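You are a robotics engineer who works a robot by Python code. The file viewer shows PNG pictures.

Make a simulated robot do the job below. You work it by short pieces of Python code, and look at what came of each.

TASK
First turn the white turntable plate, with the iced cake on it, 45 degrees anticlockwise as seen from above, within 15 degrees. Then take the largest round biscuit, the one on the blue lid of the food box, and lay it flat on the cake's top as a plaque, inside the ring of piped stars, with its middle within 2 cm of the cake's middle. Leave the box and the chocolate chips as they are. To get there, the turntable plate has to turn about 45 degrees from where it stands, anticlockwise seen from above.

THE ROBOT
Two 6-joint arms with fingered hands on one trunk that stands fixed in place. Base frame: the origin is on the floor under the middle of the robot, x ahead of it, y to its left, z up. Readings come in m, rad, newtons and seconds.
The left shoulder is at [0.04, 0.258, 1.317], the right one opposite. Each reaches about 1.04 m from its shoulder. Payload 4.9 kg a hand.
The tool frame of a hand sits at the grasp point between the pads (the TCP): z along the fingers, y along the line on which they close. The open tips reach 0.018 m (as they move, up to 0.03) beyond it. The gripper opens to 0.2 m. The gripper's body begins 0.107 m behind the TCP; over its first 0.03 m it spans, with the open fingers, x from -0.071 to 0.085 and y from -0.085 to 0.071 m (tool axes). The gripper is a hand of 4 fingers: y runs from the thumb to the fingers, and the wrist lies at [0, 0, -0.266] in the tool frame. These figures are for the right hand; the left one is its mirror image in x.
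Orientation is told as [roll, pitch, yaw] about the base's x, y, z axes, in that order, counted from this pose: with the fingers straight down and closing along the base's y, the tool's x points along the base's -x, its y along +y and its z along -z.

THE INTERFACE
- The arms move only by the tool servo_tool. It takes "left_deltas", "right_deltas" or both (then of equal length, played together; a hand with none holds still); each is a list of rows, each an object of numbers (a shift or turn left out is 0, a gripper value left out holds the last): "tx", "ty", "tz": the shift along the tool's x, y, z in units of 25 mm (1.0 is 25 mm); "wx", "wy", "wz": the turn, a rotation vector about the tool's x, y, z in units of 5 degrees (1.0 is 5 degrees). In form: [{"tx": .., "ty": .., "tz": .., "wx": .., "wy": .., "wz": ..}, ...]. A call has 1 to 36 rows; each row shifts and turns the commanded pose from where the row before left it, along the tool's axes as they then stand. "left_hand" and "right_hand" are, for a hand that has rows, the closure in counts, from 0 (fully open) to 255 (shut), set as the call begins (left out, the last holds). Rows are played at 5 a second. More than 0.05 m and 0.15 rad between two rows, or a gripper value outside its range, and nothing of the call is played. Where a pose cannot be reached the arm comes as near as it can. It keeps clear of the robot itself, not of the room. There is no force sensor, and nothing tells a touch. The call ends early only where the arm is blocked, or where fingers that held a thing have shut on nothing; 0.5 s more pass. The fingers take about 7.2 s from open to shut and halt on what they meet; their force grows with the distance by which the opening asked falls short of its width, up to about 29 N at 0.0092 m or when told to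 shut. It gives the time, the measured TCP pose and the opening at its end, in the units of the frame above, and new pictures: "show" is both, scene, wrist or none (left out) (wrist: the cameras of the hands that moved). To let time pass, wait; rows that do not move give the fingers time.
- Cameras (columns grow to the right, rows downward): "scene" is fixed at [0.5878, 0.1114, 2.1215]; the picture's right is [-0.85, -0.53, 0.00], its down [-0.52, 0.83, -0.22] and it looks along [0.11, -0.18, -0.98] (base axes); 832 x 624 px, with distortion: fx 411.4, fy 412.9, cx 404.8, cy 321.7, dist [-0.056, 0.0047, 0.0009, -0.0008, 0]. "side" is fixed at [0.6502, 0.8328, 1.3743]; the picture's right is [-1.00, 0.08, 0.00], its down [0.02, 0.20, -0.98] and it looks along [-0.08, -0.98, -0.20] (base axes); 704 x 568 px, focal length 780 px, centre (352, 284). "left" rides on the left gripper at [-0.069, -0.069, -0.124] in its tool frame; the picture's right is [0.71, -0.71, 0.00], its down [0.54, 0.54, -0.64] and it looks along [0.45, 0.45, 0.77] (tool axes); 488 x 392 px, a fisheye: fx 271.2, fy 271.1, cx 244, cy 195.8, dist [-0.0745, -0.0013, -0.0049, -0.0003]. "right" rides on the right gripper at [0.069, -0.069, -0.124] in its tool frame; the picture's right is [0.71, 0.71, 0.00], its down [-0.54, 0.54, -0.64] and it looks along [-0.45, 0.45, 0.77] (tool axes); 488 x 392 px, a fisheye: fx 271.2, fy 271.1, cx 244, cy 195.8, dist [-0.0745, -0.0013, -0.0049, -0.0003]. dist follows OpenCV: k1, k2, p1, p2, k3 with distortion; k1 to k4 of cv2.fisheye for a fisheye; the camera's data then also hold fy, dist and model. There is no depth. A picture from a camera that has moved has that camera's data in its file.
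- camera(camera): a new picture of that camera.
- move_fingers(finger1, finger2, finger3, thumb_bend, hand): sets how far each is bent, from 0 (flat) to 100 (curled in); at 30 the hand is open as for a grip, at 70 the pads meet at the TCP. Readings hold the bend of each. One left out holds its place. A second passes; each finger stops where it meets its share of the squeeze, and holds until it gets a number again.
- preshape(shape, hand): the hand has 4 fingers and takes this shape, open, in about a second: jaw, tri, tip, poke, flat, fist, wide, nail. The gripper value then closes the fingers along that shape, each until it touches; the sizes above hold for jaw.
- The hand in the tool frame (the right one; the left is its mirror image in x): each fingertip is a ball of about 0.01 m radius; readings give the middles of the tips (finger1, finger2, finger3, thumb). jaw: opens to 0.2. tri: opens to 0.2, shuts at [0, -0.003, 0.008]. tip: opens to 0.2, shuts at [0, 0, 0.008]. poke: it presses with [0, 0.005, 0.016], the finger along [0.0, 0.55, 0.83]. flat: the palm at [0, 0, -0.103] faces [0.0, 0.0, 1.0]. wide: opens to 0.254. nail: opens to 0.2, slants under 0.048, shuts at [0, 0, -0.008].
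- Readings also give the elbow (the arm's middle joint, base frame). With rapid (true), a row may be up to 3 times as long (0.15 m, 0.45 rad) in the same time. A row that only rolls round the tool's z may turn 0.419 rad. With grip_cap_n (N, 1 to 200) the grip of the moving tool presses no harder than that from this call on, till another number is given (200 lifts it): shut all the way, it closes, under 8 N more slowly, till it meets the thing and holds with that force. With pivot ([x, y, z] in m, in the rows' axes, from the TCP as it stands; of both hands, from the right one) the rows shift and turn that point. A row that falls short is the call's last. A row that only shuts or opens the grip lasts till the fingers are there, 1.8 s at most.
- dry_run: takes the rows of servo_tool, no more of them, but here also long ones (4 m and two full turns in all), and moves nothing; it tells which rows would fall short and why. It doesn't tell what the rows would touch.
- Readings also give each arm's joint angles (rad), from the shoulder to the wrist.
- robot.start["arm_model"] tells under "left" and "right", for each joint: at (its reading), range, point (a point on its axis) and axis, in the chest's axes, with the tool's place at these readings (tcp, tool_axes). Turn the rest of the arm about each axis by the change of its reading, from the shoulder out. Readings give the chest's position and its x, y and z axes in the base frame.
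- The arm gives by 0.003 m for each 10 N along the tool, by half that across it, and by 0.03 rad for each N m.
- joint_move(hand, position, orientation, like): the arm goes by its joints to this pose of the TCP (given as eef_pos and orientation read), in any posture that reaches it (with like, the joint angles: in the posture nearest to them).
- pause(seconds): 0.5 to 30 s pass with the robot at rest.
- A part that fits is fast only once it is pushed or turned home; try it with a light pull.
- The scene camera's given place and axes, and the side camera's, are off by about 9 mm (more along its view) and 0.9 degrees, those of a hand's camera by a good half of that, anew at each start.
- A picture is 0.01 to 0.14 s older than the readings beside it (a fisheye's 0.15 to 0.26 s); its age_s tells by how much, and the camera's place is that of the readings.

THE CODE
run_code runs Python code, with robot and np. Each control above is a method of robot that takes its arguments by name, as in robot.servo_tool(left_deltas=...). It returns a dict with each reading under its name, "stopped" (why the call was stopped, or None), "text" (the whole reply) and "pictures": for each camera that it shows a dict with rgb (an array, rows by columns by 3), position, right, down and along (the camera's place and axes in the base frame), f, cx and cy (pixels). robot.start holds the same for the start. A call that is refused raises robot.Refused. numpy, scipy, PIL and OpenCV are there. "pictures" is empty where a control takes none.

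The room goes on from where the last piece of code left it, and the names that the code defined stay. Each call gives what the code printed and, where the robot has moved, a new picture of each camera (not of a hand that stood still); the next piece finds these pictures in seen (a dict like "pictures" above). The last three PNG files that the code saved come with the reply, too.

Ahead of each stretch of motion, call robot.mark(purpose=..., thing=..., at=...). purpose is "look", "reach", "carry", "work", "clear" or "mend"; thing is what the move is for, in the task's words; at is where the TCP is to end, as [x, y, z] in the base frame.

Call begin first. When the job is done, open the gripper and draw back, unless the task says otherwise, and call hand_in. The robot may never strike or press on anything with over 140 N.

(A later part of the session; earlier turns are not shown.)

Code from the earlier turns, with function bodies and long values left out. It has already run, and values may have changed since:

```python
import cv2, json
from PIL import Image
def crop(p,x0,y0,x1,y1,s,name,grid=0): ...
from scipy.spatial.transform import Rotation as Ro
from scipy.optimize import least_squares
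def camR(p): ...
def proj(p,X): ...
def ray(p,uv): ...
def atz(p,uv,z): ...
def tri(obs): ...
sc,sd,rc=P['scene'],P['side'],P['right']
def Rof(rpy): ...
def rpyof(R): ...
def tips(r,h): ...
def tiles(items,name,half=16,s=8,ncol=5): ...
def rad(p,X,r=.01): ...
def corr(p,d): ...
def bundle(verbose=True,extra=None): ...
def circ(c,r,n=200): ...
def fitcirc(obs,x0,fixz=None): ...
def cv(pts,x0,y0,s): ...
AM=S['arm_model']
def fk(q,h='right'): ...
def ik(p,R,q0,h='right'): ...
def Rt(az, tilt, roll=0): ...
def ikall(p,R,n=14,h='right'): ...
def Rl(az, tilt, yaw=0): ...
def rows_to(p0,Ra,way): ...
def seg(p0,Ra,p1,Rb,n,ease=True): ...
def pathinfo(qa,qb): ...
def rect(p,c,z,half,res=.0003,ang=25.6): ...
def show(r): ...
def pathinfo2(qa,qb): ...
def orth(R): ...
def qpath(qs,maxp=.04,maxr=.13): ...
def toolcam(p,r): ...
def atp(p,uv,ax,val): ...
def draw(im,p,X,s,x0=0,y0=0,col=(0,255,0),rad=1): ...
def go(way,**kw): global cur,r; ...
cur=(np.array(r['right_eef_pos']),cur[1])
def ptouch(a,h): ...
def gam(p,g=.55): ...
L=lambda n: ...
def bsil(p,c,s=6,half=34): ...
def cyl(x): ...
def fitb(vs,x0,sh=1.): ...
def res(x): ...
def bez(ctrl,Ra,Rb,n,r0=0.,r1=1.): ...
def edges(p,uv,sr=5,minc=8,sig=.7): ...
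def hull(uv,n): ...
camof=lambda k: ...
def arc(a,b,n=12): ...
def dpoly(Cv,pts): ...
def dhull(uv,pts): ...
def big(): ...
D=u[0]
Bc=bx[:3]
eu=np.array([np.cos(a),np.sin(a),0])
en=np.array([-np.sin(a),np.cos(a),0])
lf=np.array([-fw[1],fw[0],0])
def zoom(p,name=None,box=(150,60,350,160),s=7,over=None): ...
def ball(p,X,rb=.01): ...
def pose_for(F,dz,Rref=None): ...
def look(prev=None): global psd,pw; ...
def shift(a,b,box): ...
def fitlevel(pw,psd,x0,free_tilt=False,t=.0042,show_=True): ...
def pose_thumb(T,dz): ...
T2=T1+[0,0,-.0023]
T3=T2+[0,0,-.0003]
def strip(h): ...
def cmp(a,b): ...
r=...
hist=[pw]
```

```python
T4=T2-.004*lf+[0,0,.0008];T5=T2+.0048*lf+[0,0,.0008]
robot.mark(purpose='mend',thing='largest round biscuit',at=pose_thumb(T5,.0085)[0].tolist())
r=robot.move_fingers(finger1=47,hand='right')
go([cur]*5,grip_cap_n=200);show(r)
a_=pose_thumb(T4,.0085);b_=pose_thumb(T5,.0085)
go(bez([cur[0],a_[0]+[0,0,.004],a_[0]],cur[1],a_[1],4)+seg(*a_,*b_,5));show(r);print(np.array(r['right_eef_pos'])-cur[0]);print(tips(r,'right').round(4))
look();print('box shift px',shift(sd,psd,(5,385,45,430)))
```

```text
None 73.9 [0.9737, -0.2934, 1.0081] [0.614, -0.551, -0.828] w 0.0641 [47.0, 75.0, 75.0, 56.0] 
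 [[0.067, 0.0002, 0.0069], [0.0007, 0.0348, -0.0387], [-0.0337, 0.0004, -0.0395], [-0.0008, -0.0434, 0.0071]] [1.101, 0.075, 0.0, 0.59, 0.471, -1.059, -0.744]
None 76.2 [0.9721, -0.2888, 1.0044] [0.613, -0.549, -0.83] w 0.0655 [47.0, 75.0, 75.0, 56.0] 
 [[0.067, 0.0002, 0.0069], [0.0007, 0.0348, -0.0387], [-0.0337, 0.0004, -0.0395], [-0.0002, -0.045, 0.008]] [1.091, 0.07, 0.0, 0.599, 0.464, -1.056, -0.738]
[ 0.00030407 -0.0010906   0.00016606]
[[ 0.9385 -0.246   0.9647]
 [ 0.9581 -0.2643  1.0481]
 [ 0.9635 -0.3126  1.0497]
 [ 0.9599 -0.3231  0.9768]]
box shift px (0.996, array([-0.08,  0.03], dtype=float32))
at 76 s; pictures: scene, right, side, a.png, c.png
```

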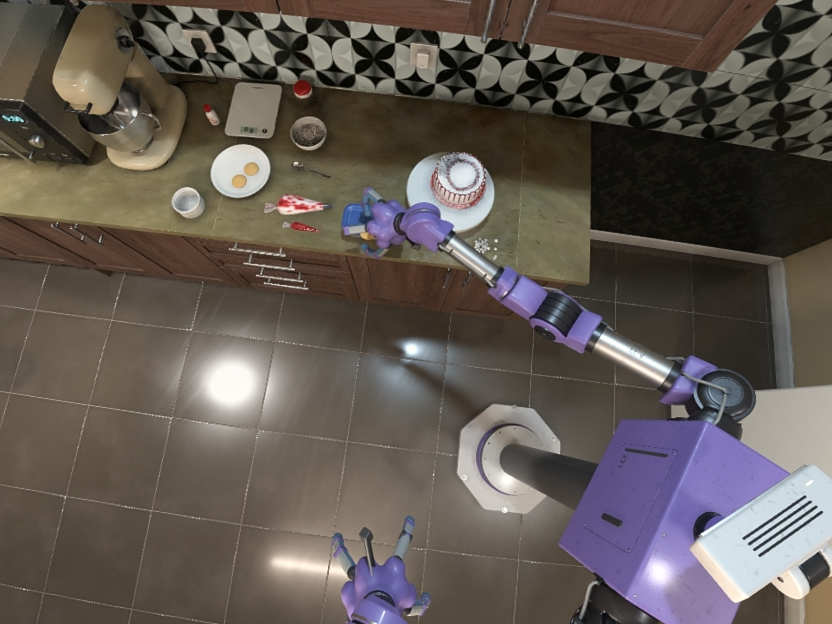

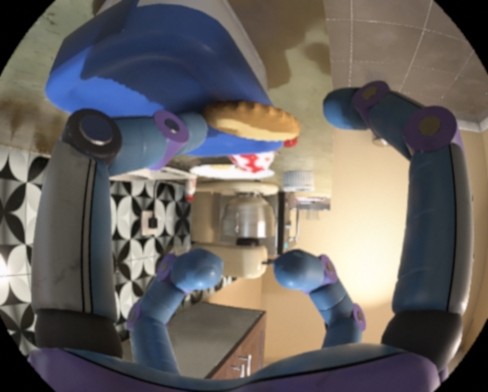

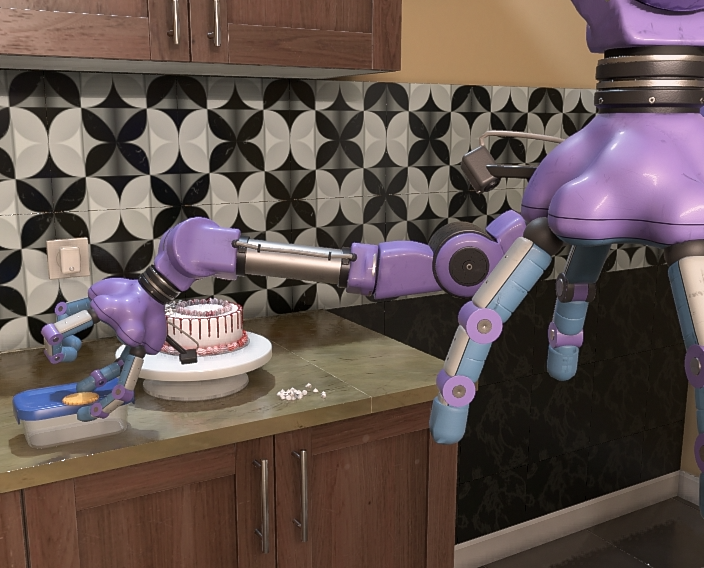

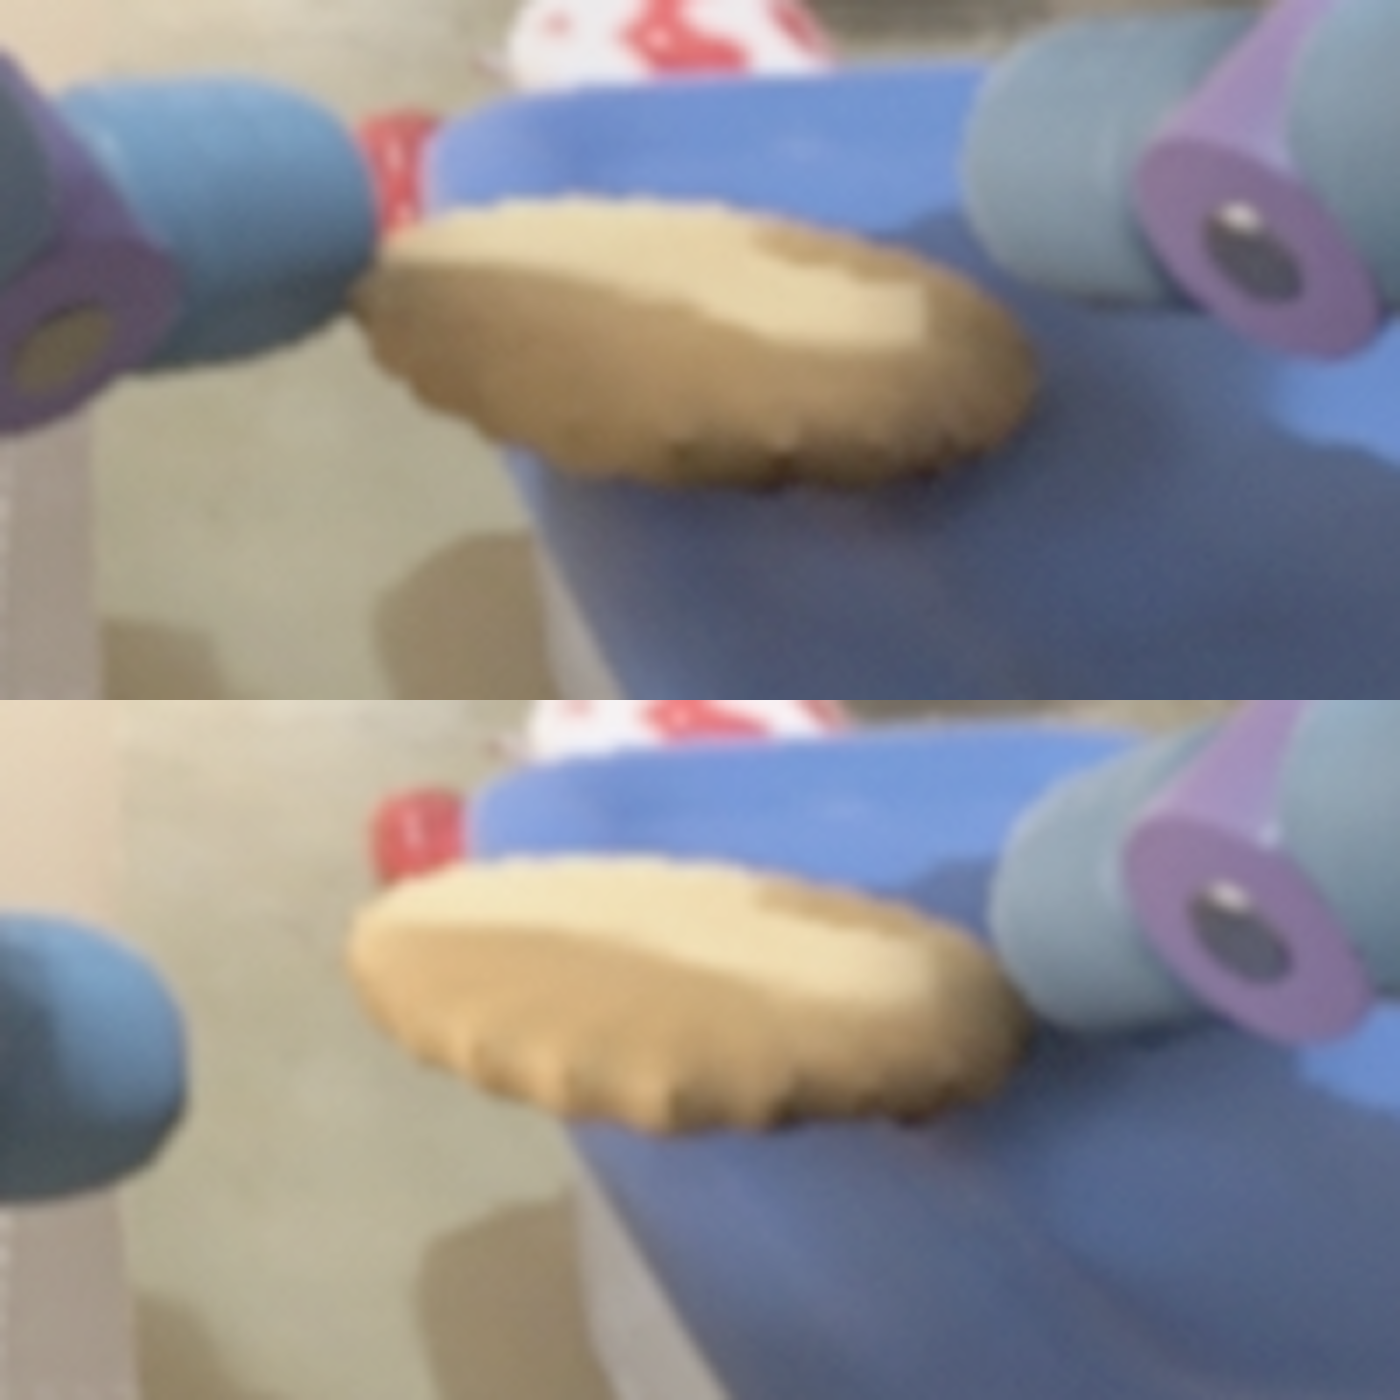

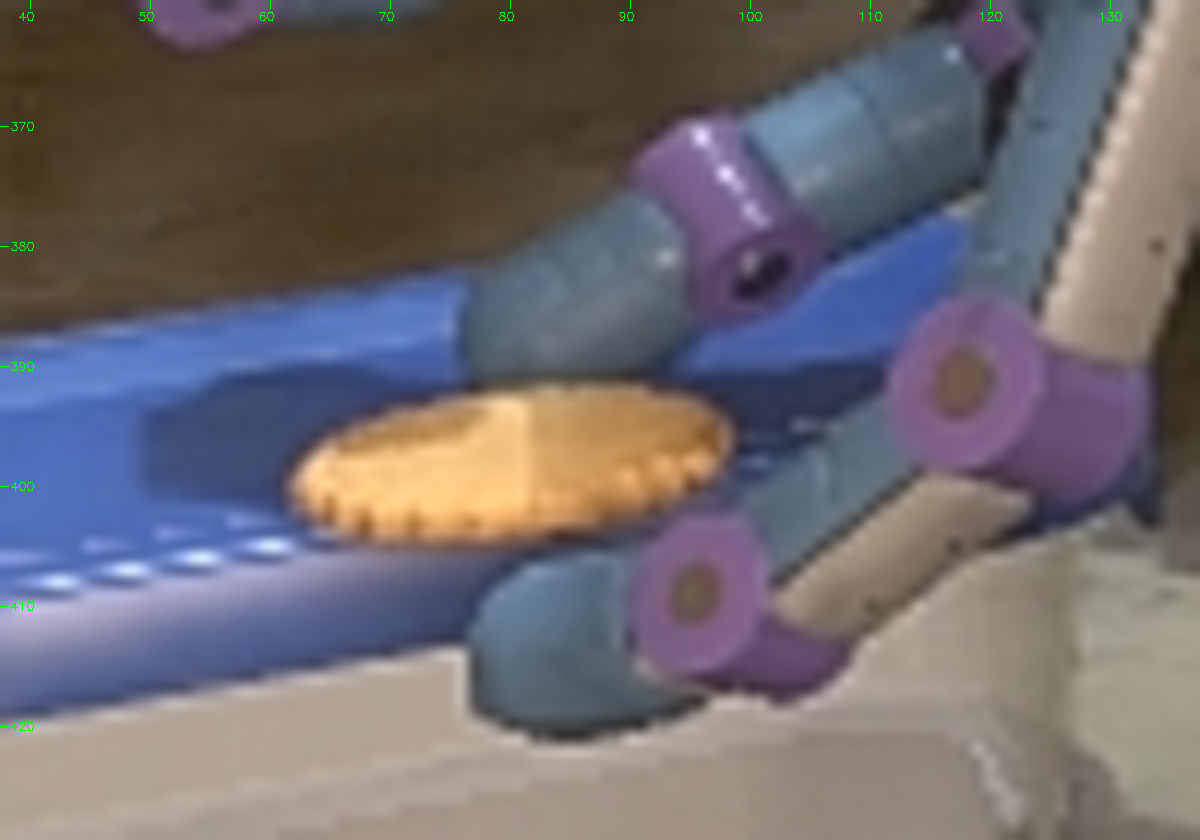

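```python
pw=robot.camera(camera='right')['pictures']['right'];psd=robot.camera(camera='side')['pictures']['side'];psc=robot.camera(camera='scene')['pictures']['scene']
Image.fromarray(cv2.resize(gam(pw,.7),None,fx=2,fy=2,interpolation=cv2.INTER_CUBIC)).save('a.png')
crop(psd,0,280,330,520,4,'b.png',20)
Image.fromarray(psc['rgb']).save('c.png')
```

```text
at 76 s; pictures: a.png, b.png, c.png
```

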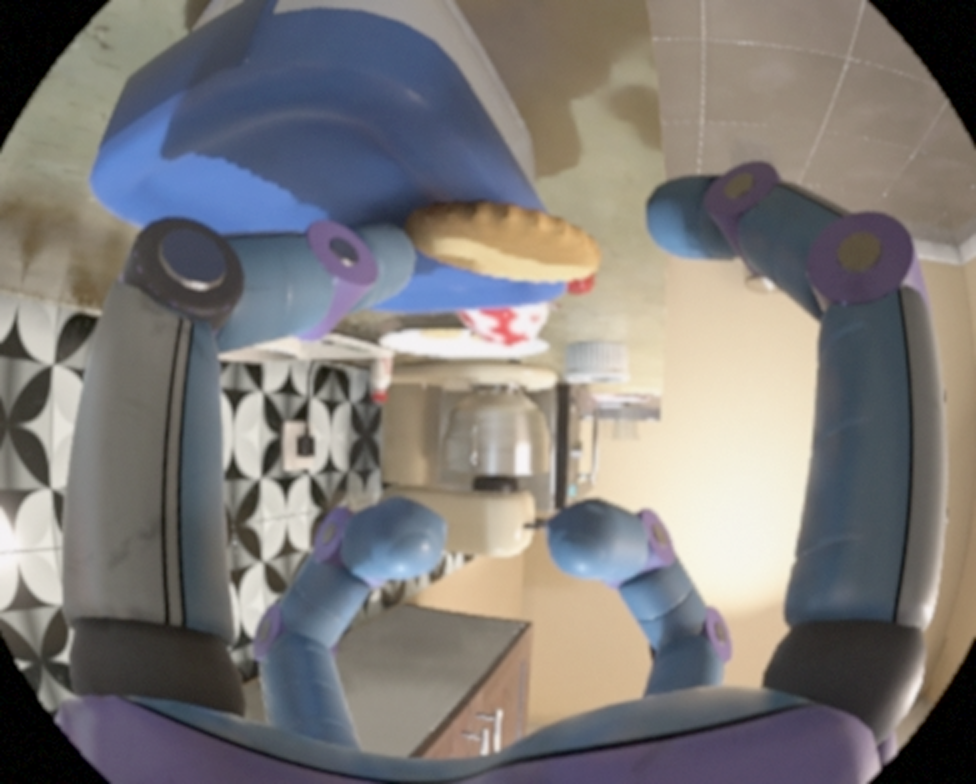

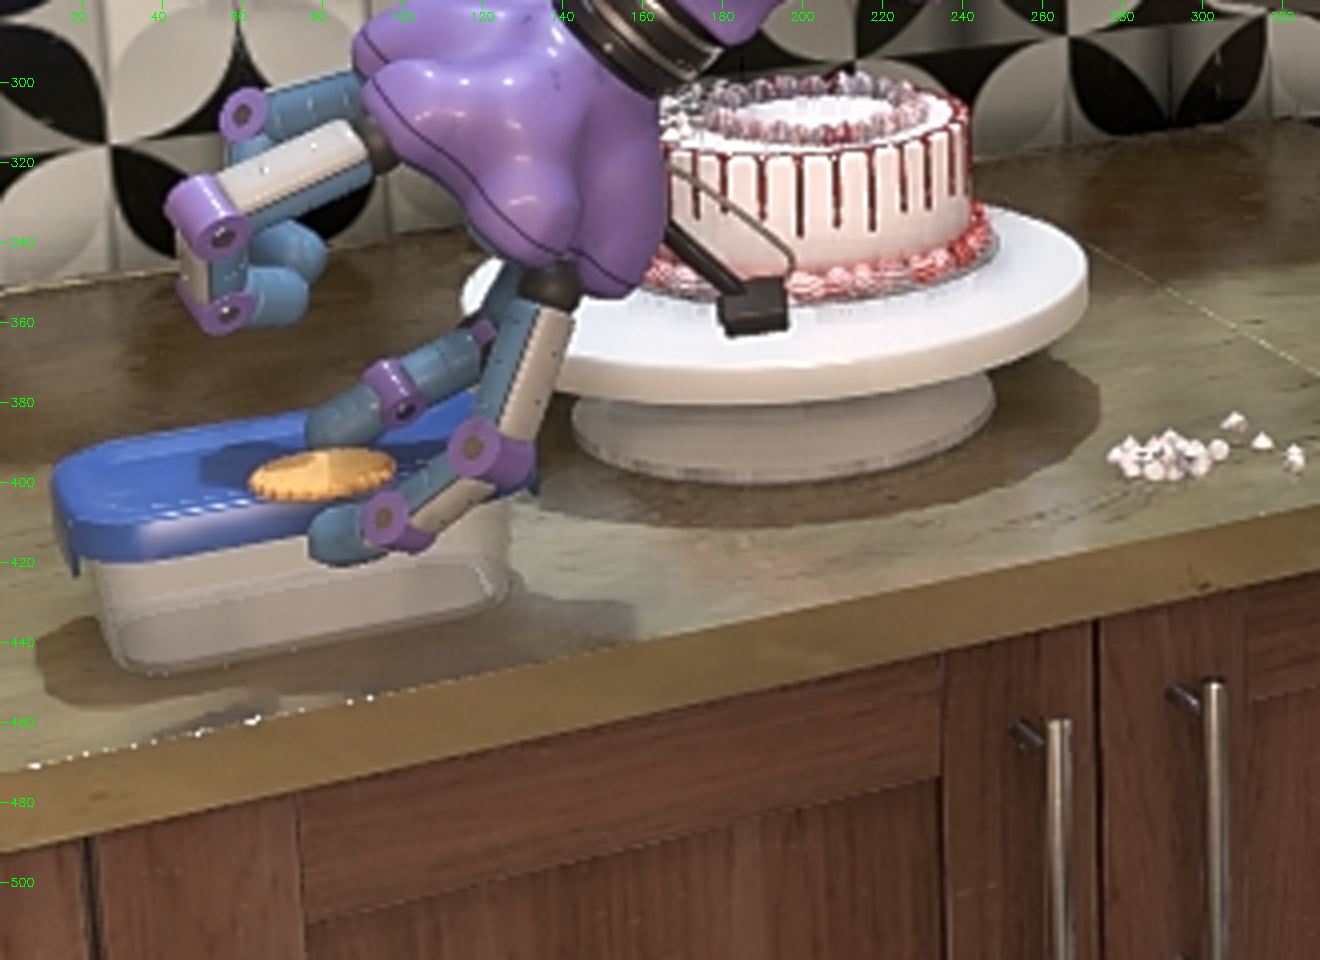

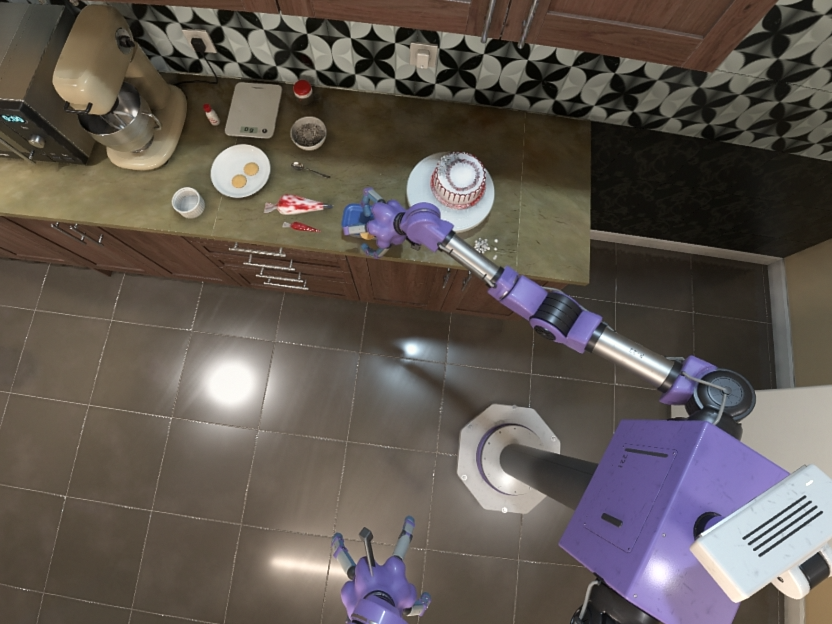

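```python
up=np.array([0,0,1.])
print(lf,en,eu)
p0,Rc=cur
p1=p0+0.025*up-0.001*lf
robot.mark(purpose='mend',thing='largest round biscuit',at=[float(x) for x in p1])
way=bez([p0,p0+0.006*up-0.003*lf,p1],Rc,Rc,6)
go(way);show(r);look()
print(shift(sd,psd,(5,385,45,430)))
```

```text
[-0.190809    0.98162718  0.        ] [-0.43208575  0.90183253  0.        ] [0.90183253 0.43208575 0.        ]
None 77.9 [0.9741, -0.2891, 1.0301] [0.614, -0.55, -0.829] w 0.0655 [47.0, 75.0, 75.0, 56.0] 
 [[0.067, 0.0002, 0.0069], [0.0007, 0.0348, -0.0387], [-0.0337, 0.0004, -0.0395], [-0.0002, -0.045, 0.008]] [1.105, 0.072, 0.0, 0.639, 0.478, -1.119, -0.707]
(0.995, array([-0.09,  0.06], dtype=float32))
at 78 s; pictures: scene, right, side, a.png, c.png
```

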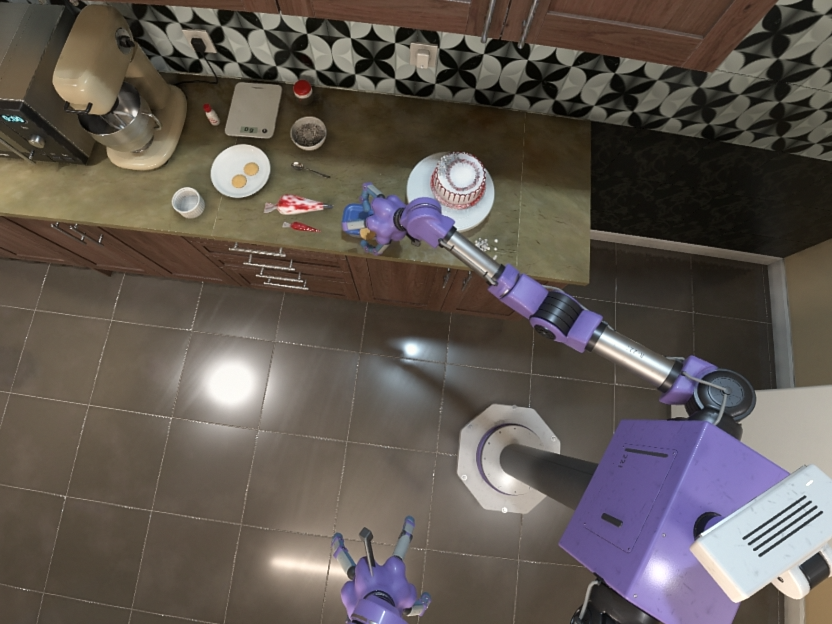

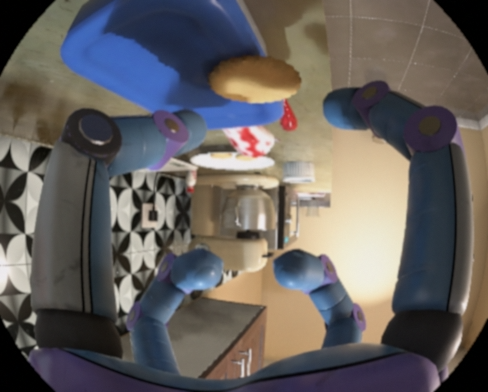

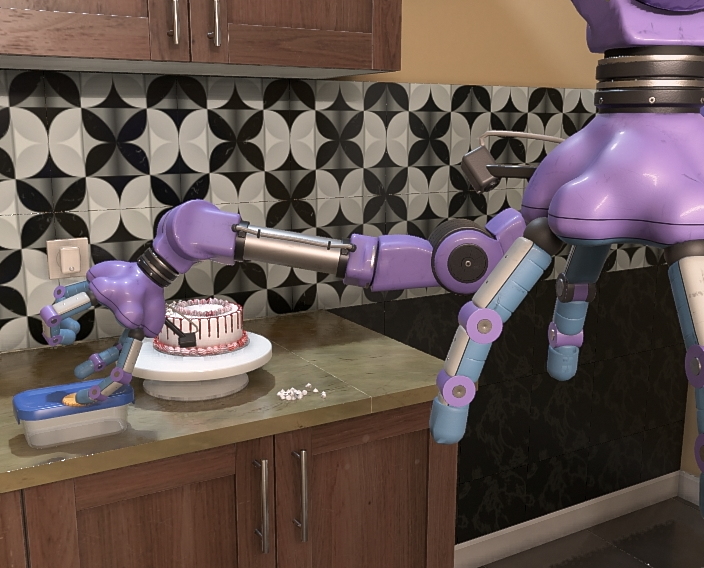

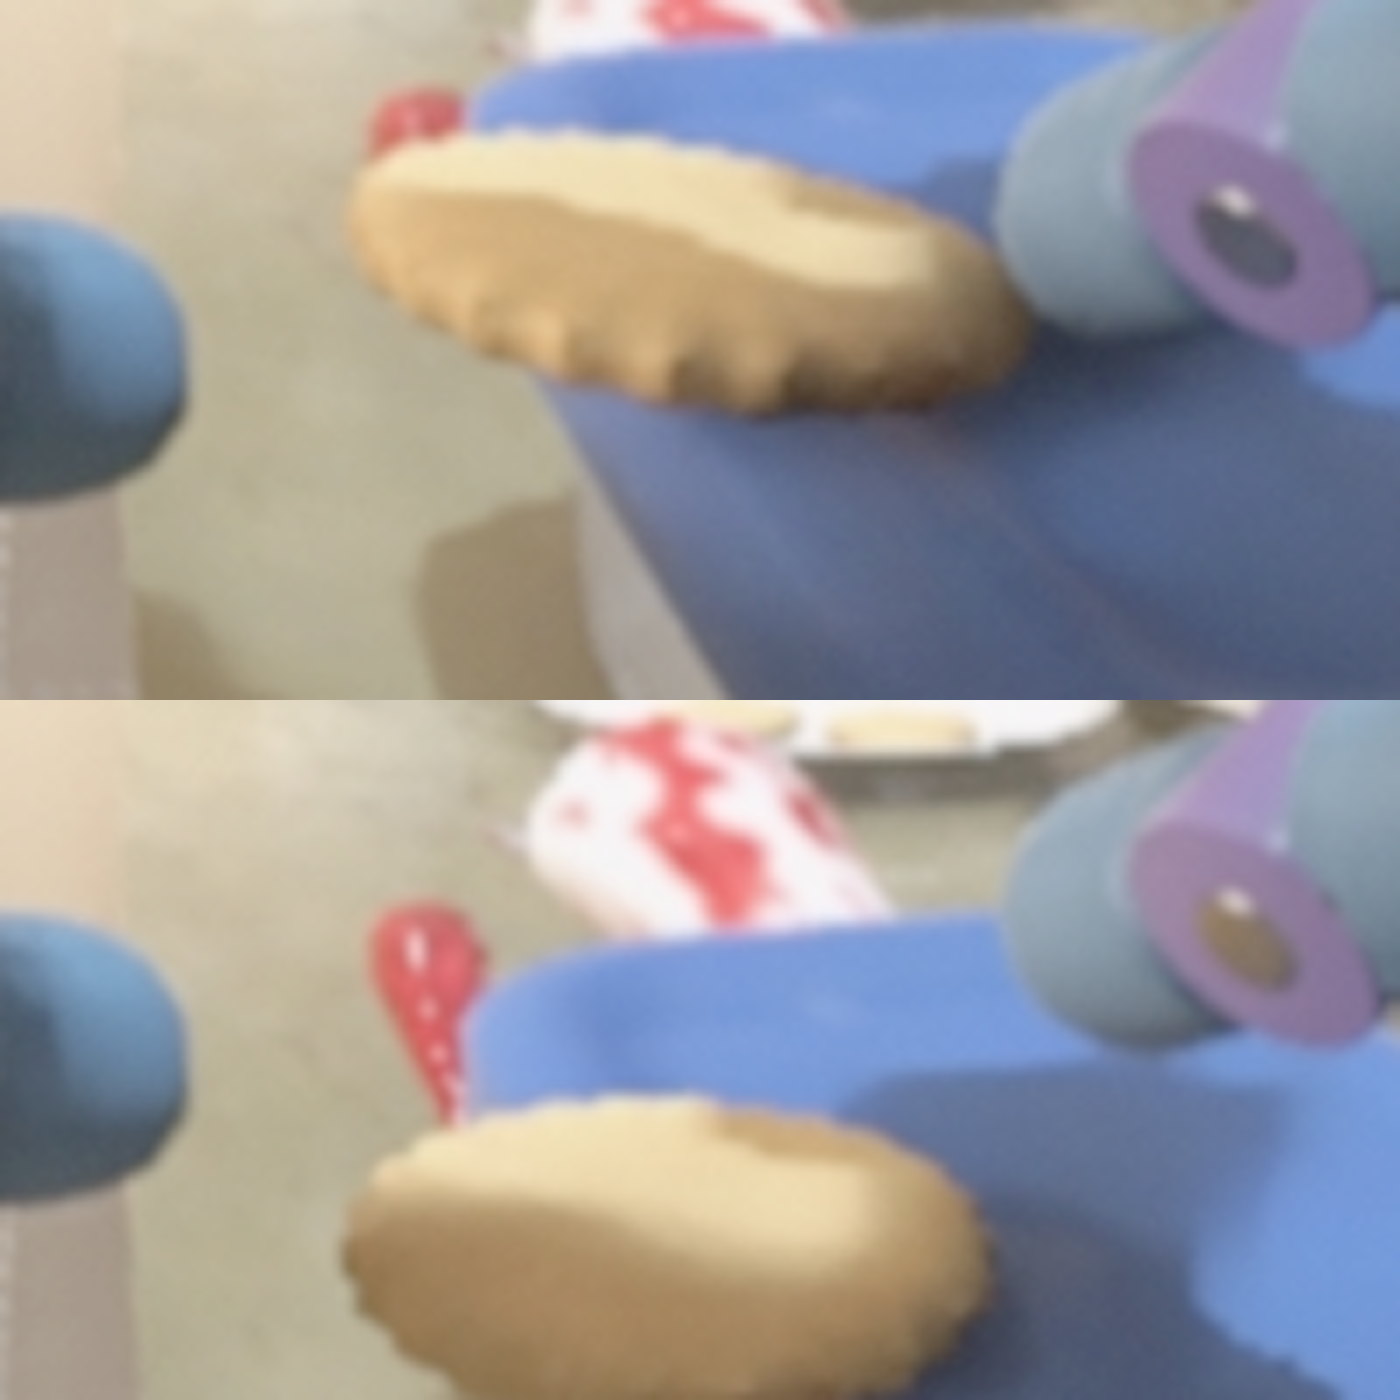

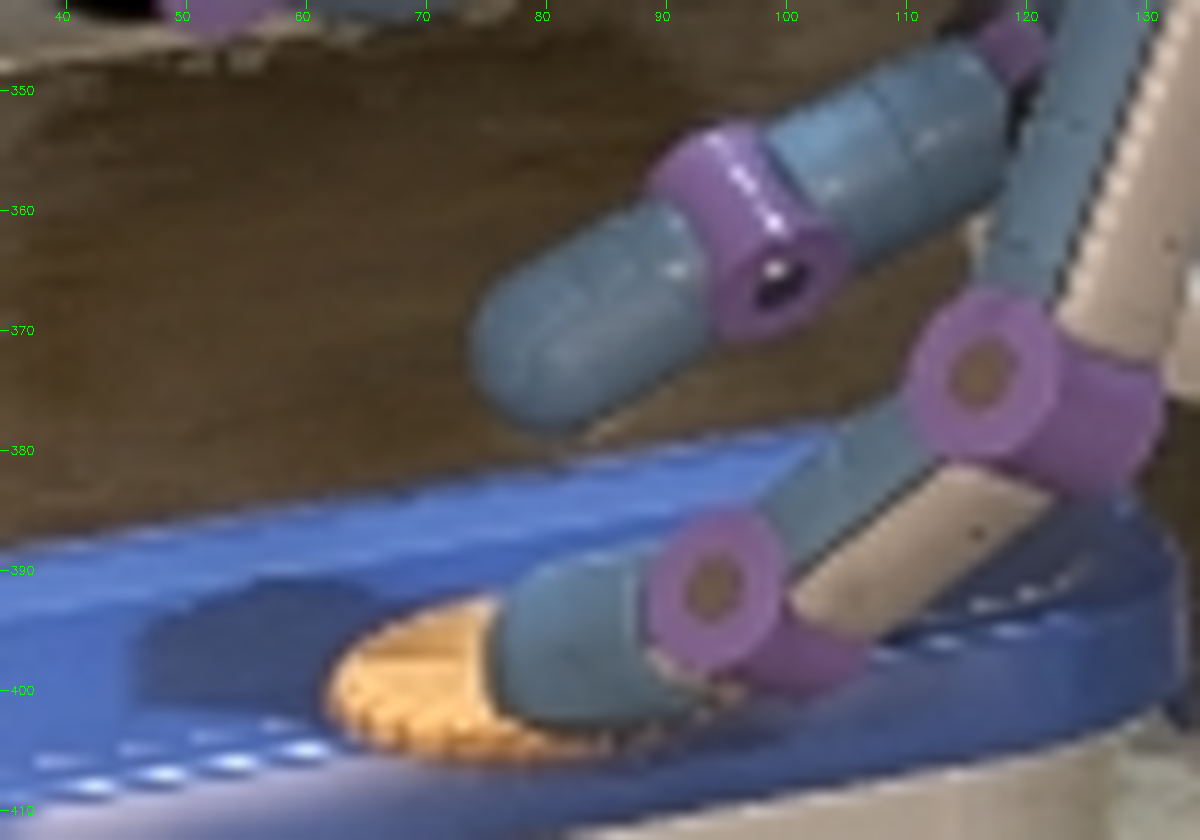

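```python
W=corr(pw,D['right'])
im=pw['rgb'].astype(float)
s=8;x0,y0,x1,y1=195,40,320,135
big=cv2.resize(pw['rgb'][y0:y1,x0:x1],None,fx=s,fy=s,interpolation=cv2.INTER_CUBIC).astype(float)
big=cv2.GaussianBlur(big,(0,0),4)
# radial edge search
c0=np.array([(255-x0)*s,(79-y0)*s]);pts=[]
from scipy.ndimage import map_coordinates
for a in np.radians(np.arange(0,360,6)):
    k=np.linspace(.85,1.15,80);X=c0[0]+k*46*s*np.cos(a);Y=c0[1]+k*23.5*s*np.sin(a)
    v=np.stack([map_coordinates(big[...,i],[Y,X],order=1) for i in range(3)],1)
    g=np.linalg.norm(np.gradient(v,axis=0),axis=1);i=g.argmax()
    pts.append(((X[i]+.5)/s-.5+x0,(Y[i]+.5)/s-.5+y0))
pts=np.array(pts)
def sil(W,b,pts):
    h=cv2.convexHull(proj(W,cyl(b)).astype(np.float32))
    return np.array([cv2.pointPolygonTest(h,(float(p[0]),float(p[1])),True) for p in pts])
for free in (0,1):
    f=lambda x:sil(W,np.r_[x[:3],(x[3:5] if free else [0,0]),.0247,.004],pts)
    o=least_squares(f,np.array([.953,-.291,.972,0.001,0.001]),diff_step=None,x_scale=[.001,.001,.001,.02,.02],jac=lambda x:np.array([(f(x+d)-f(x-d))/2/d.sum() for d in np.diag([1e-4,1e-4,1e-4,2e-3,2e-3])]).T,loss='soft_l1',f_scale=.5)
    print(o.x.round(4),np.std(o.fun).round(2),'n',(o.x[:3]-Bc)@en,'u',(o.x[:3]-Bc)@eu)
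    if not free: b0=np.r_[o.x[:3],0,0,.0247,.004]
o8=cv2.resize(gam(pw,.7)[y0:y1,x0:x1],None,fx=s,fy=s,interpolation=cv2.INTER_CUBIC)
draw(o8,W,cyl(b0),s,x0,y0)
for p in pts: cv2.circle(o8,(int((p[0]-x0+.5)*s),int((p[1]-y0+.5)*s)),2,(255,0,0),-1)
L=np.array([Bc*[1,1,0]+en*.0195+eu*u+up*.965 for u in np.linspace(-.07,.07,60)])
draw(o8,W,L,s,x0,y0,(255,255,0))
Image.fromarray(o8[::-1,::-1]).save('a.png')
S=corr(psd,D['side'])
o9=cv2.resize(psd['rgb'][380:420,50:110],None,fx=16,fy=16,interpolation=cv2.INTER_CUBIC);draw(o9,S,cyl(b0),16,50,380);Image.fromarray(o9).save('b.png')
PWa=pw
print(AM['right']['range'])
```

```text
[ 0.9562 -0.2875  0.974   0.001   0.001 ] 0.92 n 0.013830985270755297 u 0.0064016220637195115
[ 0.9564 -0.2874  0.9739 -0.0055 -0.0028] 0.91 n 0.013799946839669753 u 0.0065657366568015055
[[-1.15192, 2.96706], [-0.40143, 2.56563], [0.0, 0.0], [0.03491, 2.51327], [-2.86234, 2.86234], [-2.86234, 2.86234], [-3.00197, 3.00197]]
at 78 s; pictures: a.png, b.png
```

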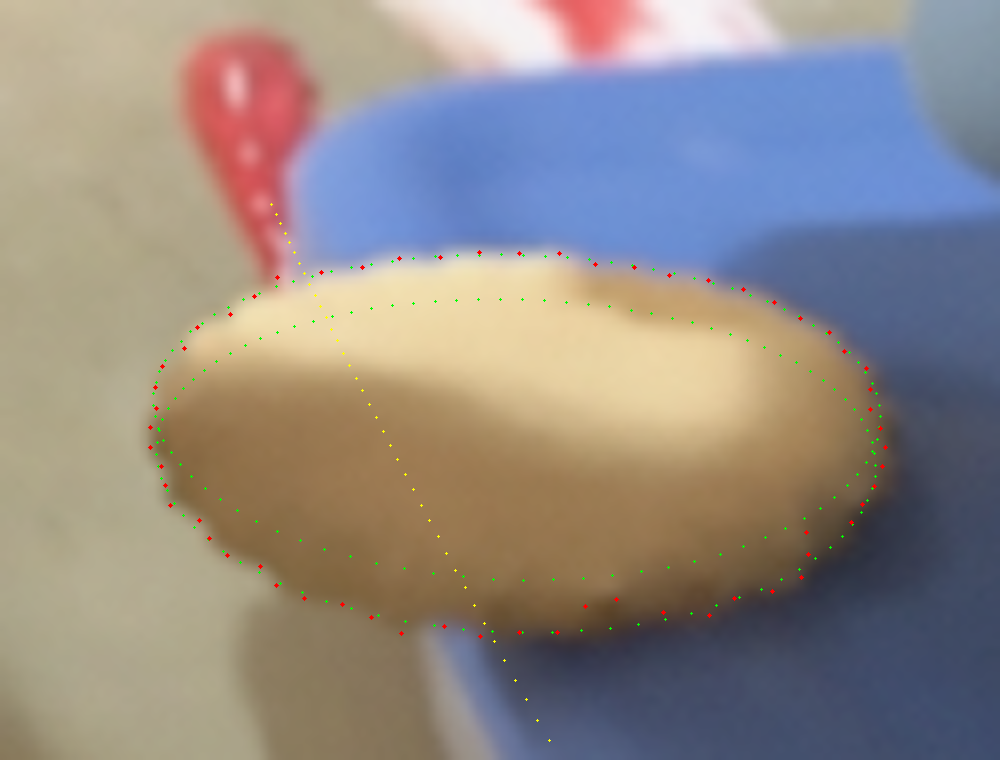

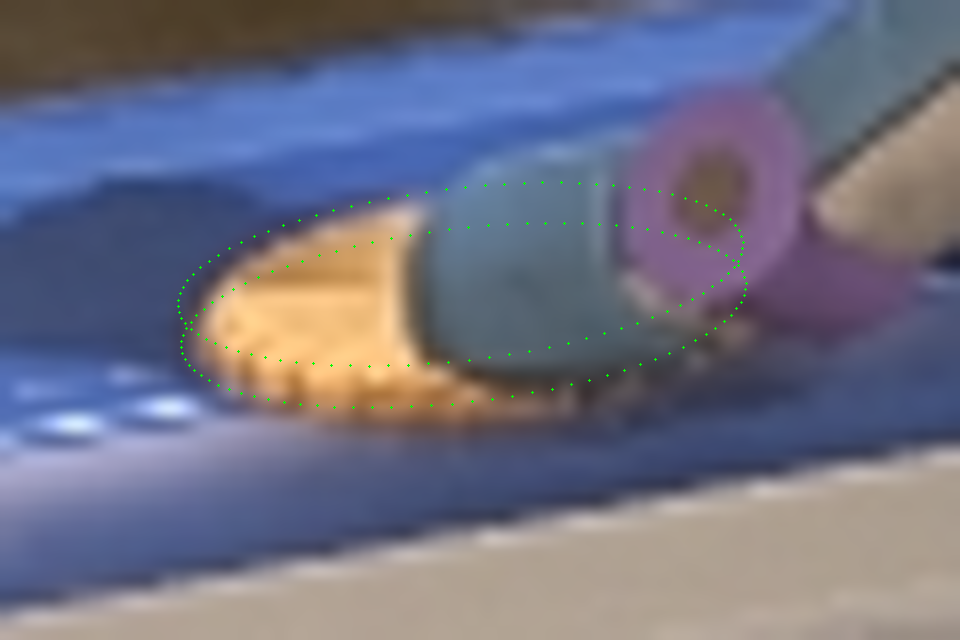

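```python
S=corr(psd,D['side']);Pm=np.array(r['right_eef_pos']);Rm=Rof(r['right_orientation'])
def onplane(p,uv,ax,val):
    d=Rm.T@ray(p,uv);o=Rm.T@(p['position']-Pm);return o+d*(val-o[ax])/d[ax]
print('tip proj',proj(S,tips(r,'right')[[0,3]]))
for nm,uv in dict(f1tip=(82,396),f1dip=(98,392.5),f1pip=(121,375.3)).items(): print(nm,onplane(S,uv,1,0).round(4))
W=corr(pw,D['right']);print(proj(W,tips(r,'right')))
crop(gam(pw,.7),300,60,488,392,3,'a.png',20)
crop(gam(pw,.7),20,80,230,392,3,'b.png',20)
crop(psd,20,250,220,420,6,'c.png',10)
```

```text
tip proj [[ 81.69347002 396.43347011]
 [ 79.27443264 371.90585834]]
f1tip [0.0667 0.     0.0062]
f1dip [ 0.0821  0.     -0.0157]
f1pip [ 0.0893 -0.     -0.057 ]
[[338.27573324 107.46546936]
 [291.80209404 268.80444324]
 [199.2833215  269.46999264]
 [184.55732716 129.93730149]]
at 78 s; pictures: a.png, b.png, c.png
```

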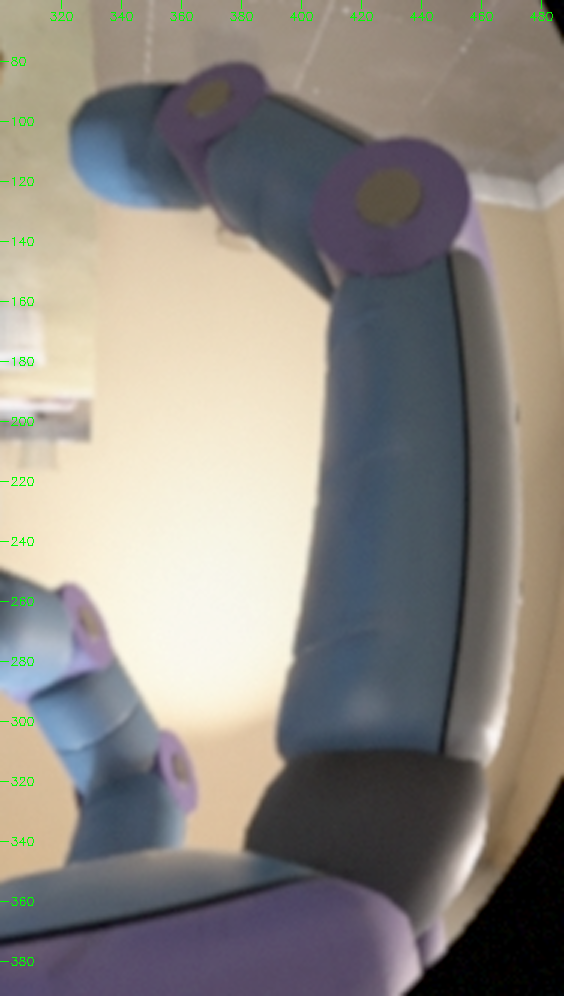

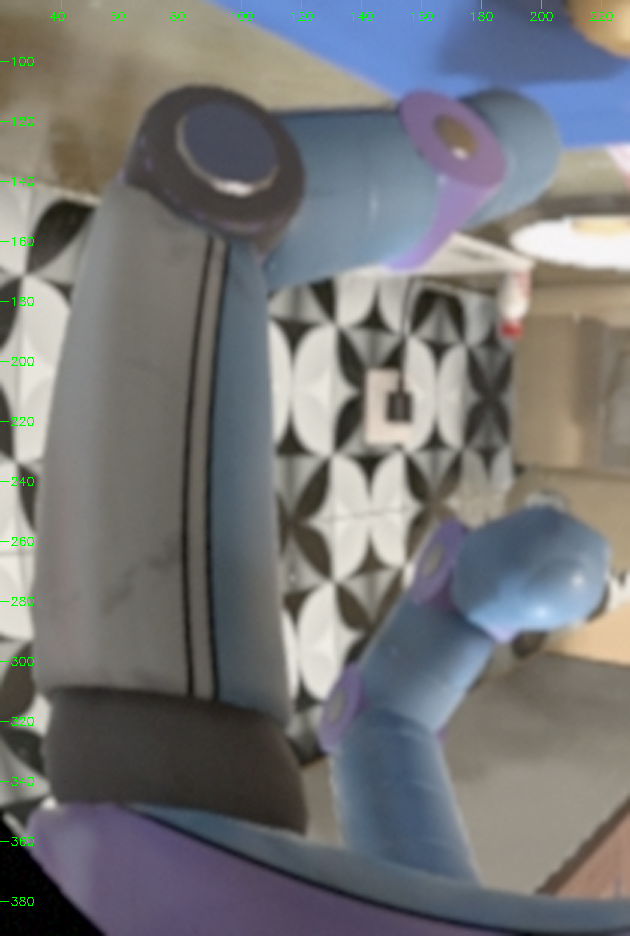

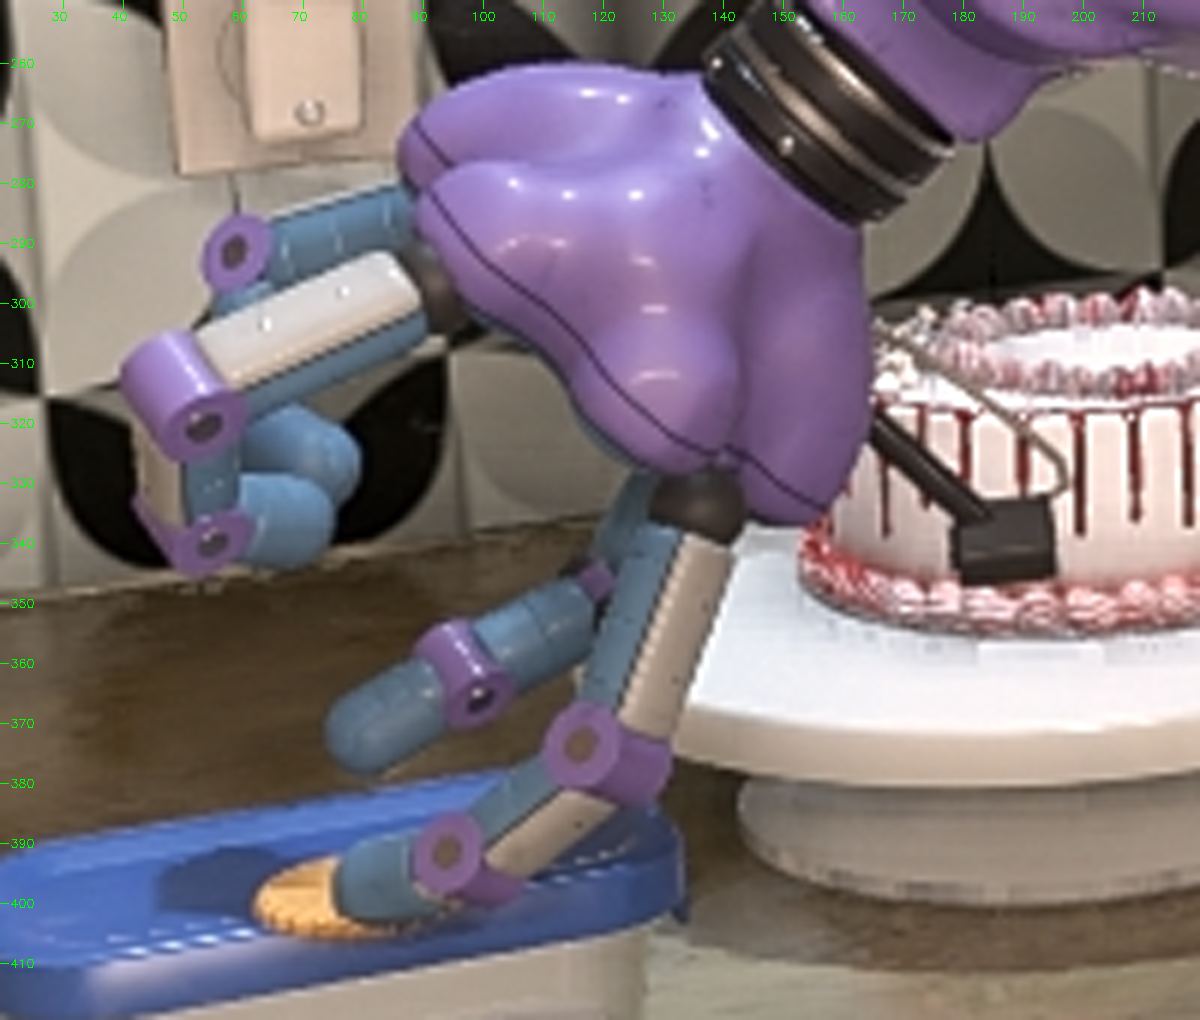

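```python
RB=.0103;TH=.0045;RR=.0247
hz=lambda a:np.array([np.cos(np.radians(a)),np.sin(np.radians(a)),0])
def Rpinch(az,psi,beta,a1=.018):
    b=np.radians(beta);m=np.sin(b)*hz(psi)+np.cos(b)*up
    T=np.arctan2(1,np.tan(b)*np.cos(np.radians(psi-az)));z=np.sin(T)*hz(az)-np.cos(T)*up
    at=np.sqrt((2*RB+TH)**2-a1**2);mt=np.array([-a1,-at,0]);mt/=np.linalg.norm(mt)
    A=np.c_[m,z,np.cross(m,z)];B=np.c_[mt,up,np.cross(mt,up)]
    return A@B.T,np.degrees(T)
def f1pts(a): return np.array([[a,0,.008],[a+.019,0,-.011],[a+.040,0,-.047],[.055,0,-.11]])
B1=np.array([.9542,-.2895,.9718])
q0=np.array(r['right_joint angles'])
for az,psi,beta in [(-35,-49,40),(-30,-50,38),(-30,-55,35),(-25,-55,35),(-30,-45,35),(-35,-55,30),(-30,-55,30),(-35,-60,25),(-25,-45,35)]:
    R,T=Rpinch(az,psi,beta)
    ball=B1+.0205*hz(psi+180);ball[2]=.9695-RB
    P=ball-R@f1pts(.018)[0]
    X=P+f1pts(.018)@R.T
    q,e=ik(P,R,q0)
    wr=P-.266*R[:,2]
    print(az,psi,beta,'T %.1f'%T,'reach %.3f'%np.linalg.norm(wr-[.04,-.258,1.317]),'n',((X-Bc)@en).round(3),'z',X[:,2].round(3),q.round(2),round(e,4),'cam',(P+R@[.069,-.069,-.124]).round(3))
```

```text
-35 -49 40 T 50.8 reach 0.768 n [0.033 0.049 0.076 0.119] z [0.959 0.959 0.969 1.01 ] [ 1.13 -0.15  0.    0.41 -0.47 -1.1  -0.89] 0.0 cam [ 0.807 -0.285  1.041]
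-30 -50 38 T 53.7 reach 0.752 n [0.033 0.048 0.074 0.115] z [0.959 0.957 0.964 1.004] [ 0.99 -0.14  0.    0.65 -0.43 -1.07 -1.  ] 0.0 cam [ 0.803 -0.293  1.032]
-30 -55 35 T 57.6 reach 0.748 n [0.033 0.048 0.075 0.119] z [0.959 0.956 0.959 0.995] [ 0.94 -0.15  0.    0.68 -0.53 -1.02 -0.93] 0.0 cam [ 0.799 -0.288  1.022]
-25 -55 35 T 58.8 reach 0.735 n [0.033 0.047 0.072 0.113] z [0.959 0.955 0.957 0.992] [ 0.87 -0.13  0.    0.8  -0.46 -0.96 -1.05] 0.0 cam [ 0.798 -0.299  1.016]
-30 -45 35 T 55.9 reach 0.748 n [0.032 0.046 0.072 0.115] z [0.959 0.957 0.963 1.   ] [ 0.95 -0.15  0.    0.69 -0.48 -1.05 -1.05] 0.0 cam [ 0.802 -0.294  1.032]
-35 -55 30 T 61.5 reach 0.759 n [0.033 0.049 0.078 0.126] z [0.959 0.954 0.956 0.989] [ 0.99 -0.18  0.    0.56 -0.74 -1.02 -0.78] 0.0 cam [ 0.797 -0.276  1.019]
-30 -55 30 T 62.4 reach 0.744 n [0.033 0.047 0.074 0.12 ] z [0.959 0.954 0.955 0.986] [ 0.89 -0.16  0.    0.72 -0.67 -0.95 -0.91] 0.0 cam [ 0.796 -0.287  1.014]
-35 -60 25 T 67.1 reach 0.759 n [0.033 0.049 0.078 0.128] z [0.959 0.952 0.95  0.977] [ 0.95 -0.19  0.    0.56 -0.92 -0.96 -0.66] 0.0 cam [ 0.794 -0.271  1.007]
-25 -45 35 T 56.7 reach 0.735 n [0.032 0.045 0.068 0.109] z [0.959 0.956 0.961 0.998] [ 0.88 -0.13  0.    0.8  -0.4  -1.   -1.16] 0.0 cam [ 0.801 -0.305  1.027]
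at 78 s; pictures: none, as the robot has not moved
```

```python
PSI=-55;BETA=35
RP,T=Rpinch(-30,PSI,BETA)
def chain(pts,n=6):
    return np.vstack([np.linspace(pts[i],pts[i+1],n) for i in range(len(pts)-1)])
def rotz(X,deg): return X@Ro.from_euler('z',deg,degrees=True).as_matrix().T
hook=np.array([[.034,0,-.039],[.06,0,-.031],[.09,0,-.058],[.055,0,-.11]])
def handpts(a1,at):
    return dict(f1=chain(f1pts(a1)),th=rotz(chain(f1pts(at)),-90),f2=rotz(chain(hook),90),f3=rotz(chain(hook),180),cam=np.array([[.069,-.069,-.124],[.075,-.075,-.135]]))
def dbox(X):
    d=X-Bc;n=d@en;u=d@eu
    e=np.c_[np.maximum(np.maximum(n-.021,-.077-n),0),np.maximum(abs(u)-.088,0),np.maximum(X[:,2]-.970,0)]
    return np.linalg.norm(e,axis=1)
def dbis(X,c=None):
    c=B1 if c is None else c
    d=X-c;return np.hypot(np.maximum(np.hypot(d[:,0],d[:,1])-RR,0),np.maximum(abs(d[:,2])-TH/2,0))
ball=B1+.040*hz(PSI+180);ball[2]=.9545
Ppre=ball-RP@f1pts(.018)[0]
p0,Rc=cur
way=bez([p0,p0+.035*en-.008*eu,Ppre+.012*en+.025*up,Ppre],Rc,RP,22,0,.9)
print(Ppre,np.degrees(np.linalg.norm(Ro.from_matrix(Rc.T@RP).as_rotvec())))
for i,(p,R) in enumerate(way):
    out=[]
    for a1 in (max(.018,.067-.012*(1+i*.2)),.018):
        H=handpts(a1,.045)
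        out.append({k:round(min(dbox(p+v@R.T).min(),dbis(p+v@R.T).min(),(p+v@R.T)[:,2].min()-.9)-.011,3) for k,v in H.items()})
    print(i,round(np.linalg.norm(p-.266*R[:,2]-[.04,-.258,1.317]),3),[float(x) for x in out[0].values()],out[1]['f1'])
rows=rows_to(p0,Rc,way);print(max(np.linalg.norm([w['wx'],w['wy'],w['wz']])*np.radians(5) for w in rows))
print(robot.dry_run(right_deltas=rows)['text'])
```

```text
[ 0.9371504  -0.24969605  0.97192801] 58.14829776569717
0 0.751 [0.013, 0.018, 0.088, 0.089, 0.083] 0.029
1 0.75 [0.013, 0.019, 0.087, 0.09, 0.084] 0.029
2 0.748 [0.013, 0.019, 0.087, 0.09, 0.085] 0.028
3 0.746 [0.013, 0.02, 0.086, 0.091, 0.087] 0.028
4 0.743 [0.013, 0.021, 0.084, 0.091, 0.09] 0.026
5 0.741 [0.012, 0.022, 0.082, 0.091, 0.092] 0.024
6 0.738 [0.012, 0.023, 0.08, 0.09, 0.095] 0.022
7 0.735 [0.011, 0.023, 0.078, 0.088, 0.097] 0.019
8 0.733 [0.011, 0.023, 0.076, 0.085, 0.1] 0.016
9 0.732 [0.011, 0.022, 0.074, 0.081, 0.101] 0.014
10 0.731 [0.011, 0.021, 0.072, 0.078, 0.103] 0.012
11 0.731 [0.011, 0.02, 0.07, 0.074, 0.104] 0.01
12 0.731 [0.011, 0.018, 0.069, 0.071, 0.104] 0.009
13 0.732 [0.01, 0.016, 0.067, 0.068, 0.104] 0.009
14 0.734 [0.01, 0.014, 0.066, 0.064, 0.103] 0.009
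15 0.735 [0.009, 0.011, 0.064, 0.061, 0.102] 0.009
16 0.737 [0.009, 0.009, 0.063, 0.058, 0.1] 0.009
17 0.739 [0.009, 0.007, 0.059, 0.056, 0.099] 0.009
18 0.74 [0.009, 0.005, 0.056, 0.053, 0.097] 0.009
19 0.741 [0.01, 0.003, 0.054, 0.052, 0.096] 0.01
20 0.741 [0.01, 0.002, 0.052, 0.05, 0.095] 0.01
21 0.741 [0.01, 0.002, 0.052, 0.05, 0.094] 0.01
0.08026720693884622
every row is in reach
right fingertips at the last pose, as now bent (base frame): [[0.9, -0.267, 0.919], [0.917, -0.203, 0.978], [0.932, -0.227, 1.018], [0.935, -0.293, 0.987]]
at 78 s; pictures: scene, side
```

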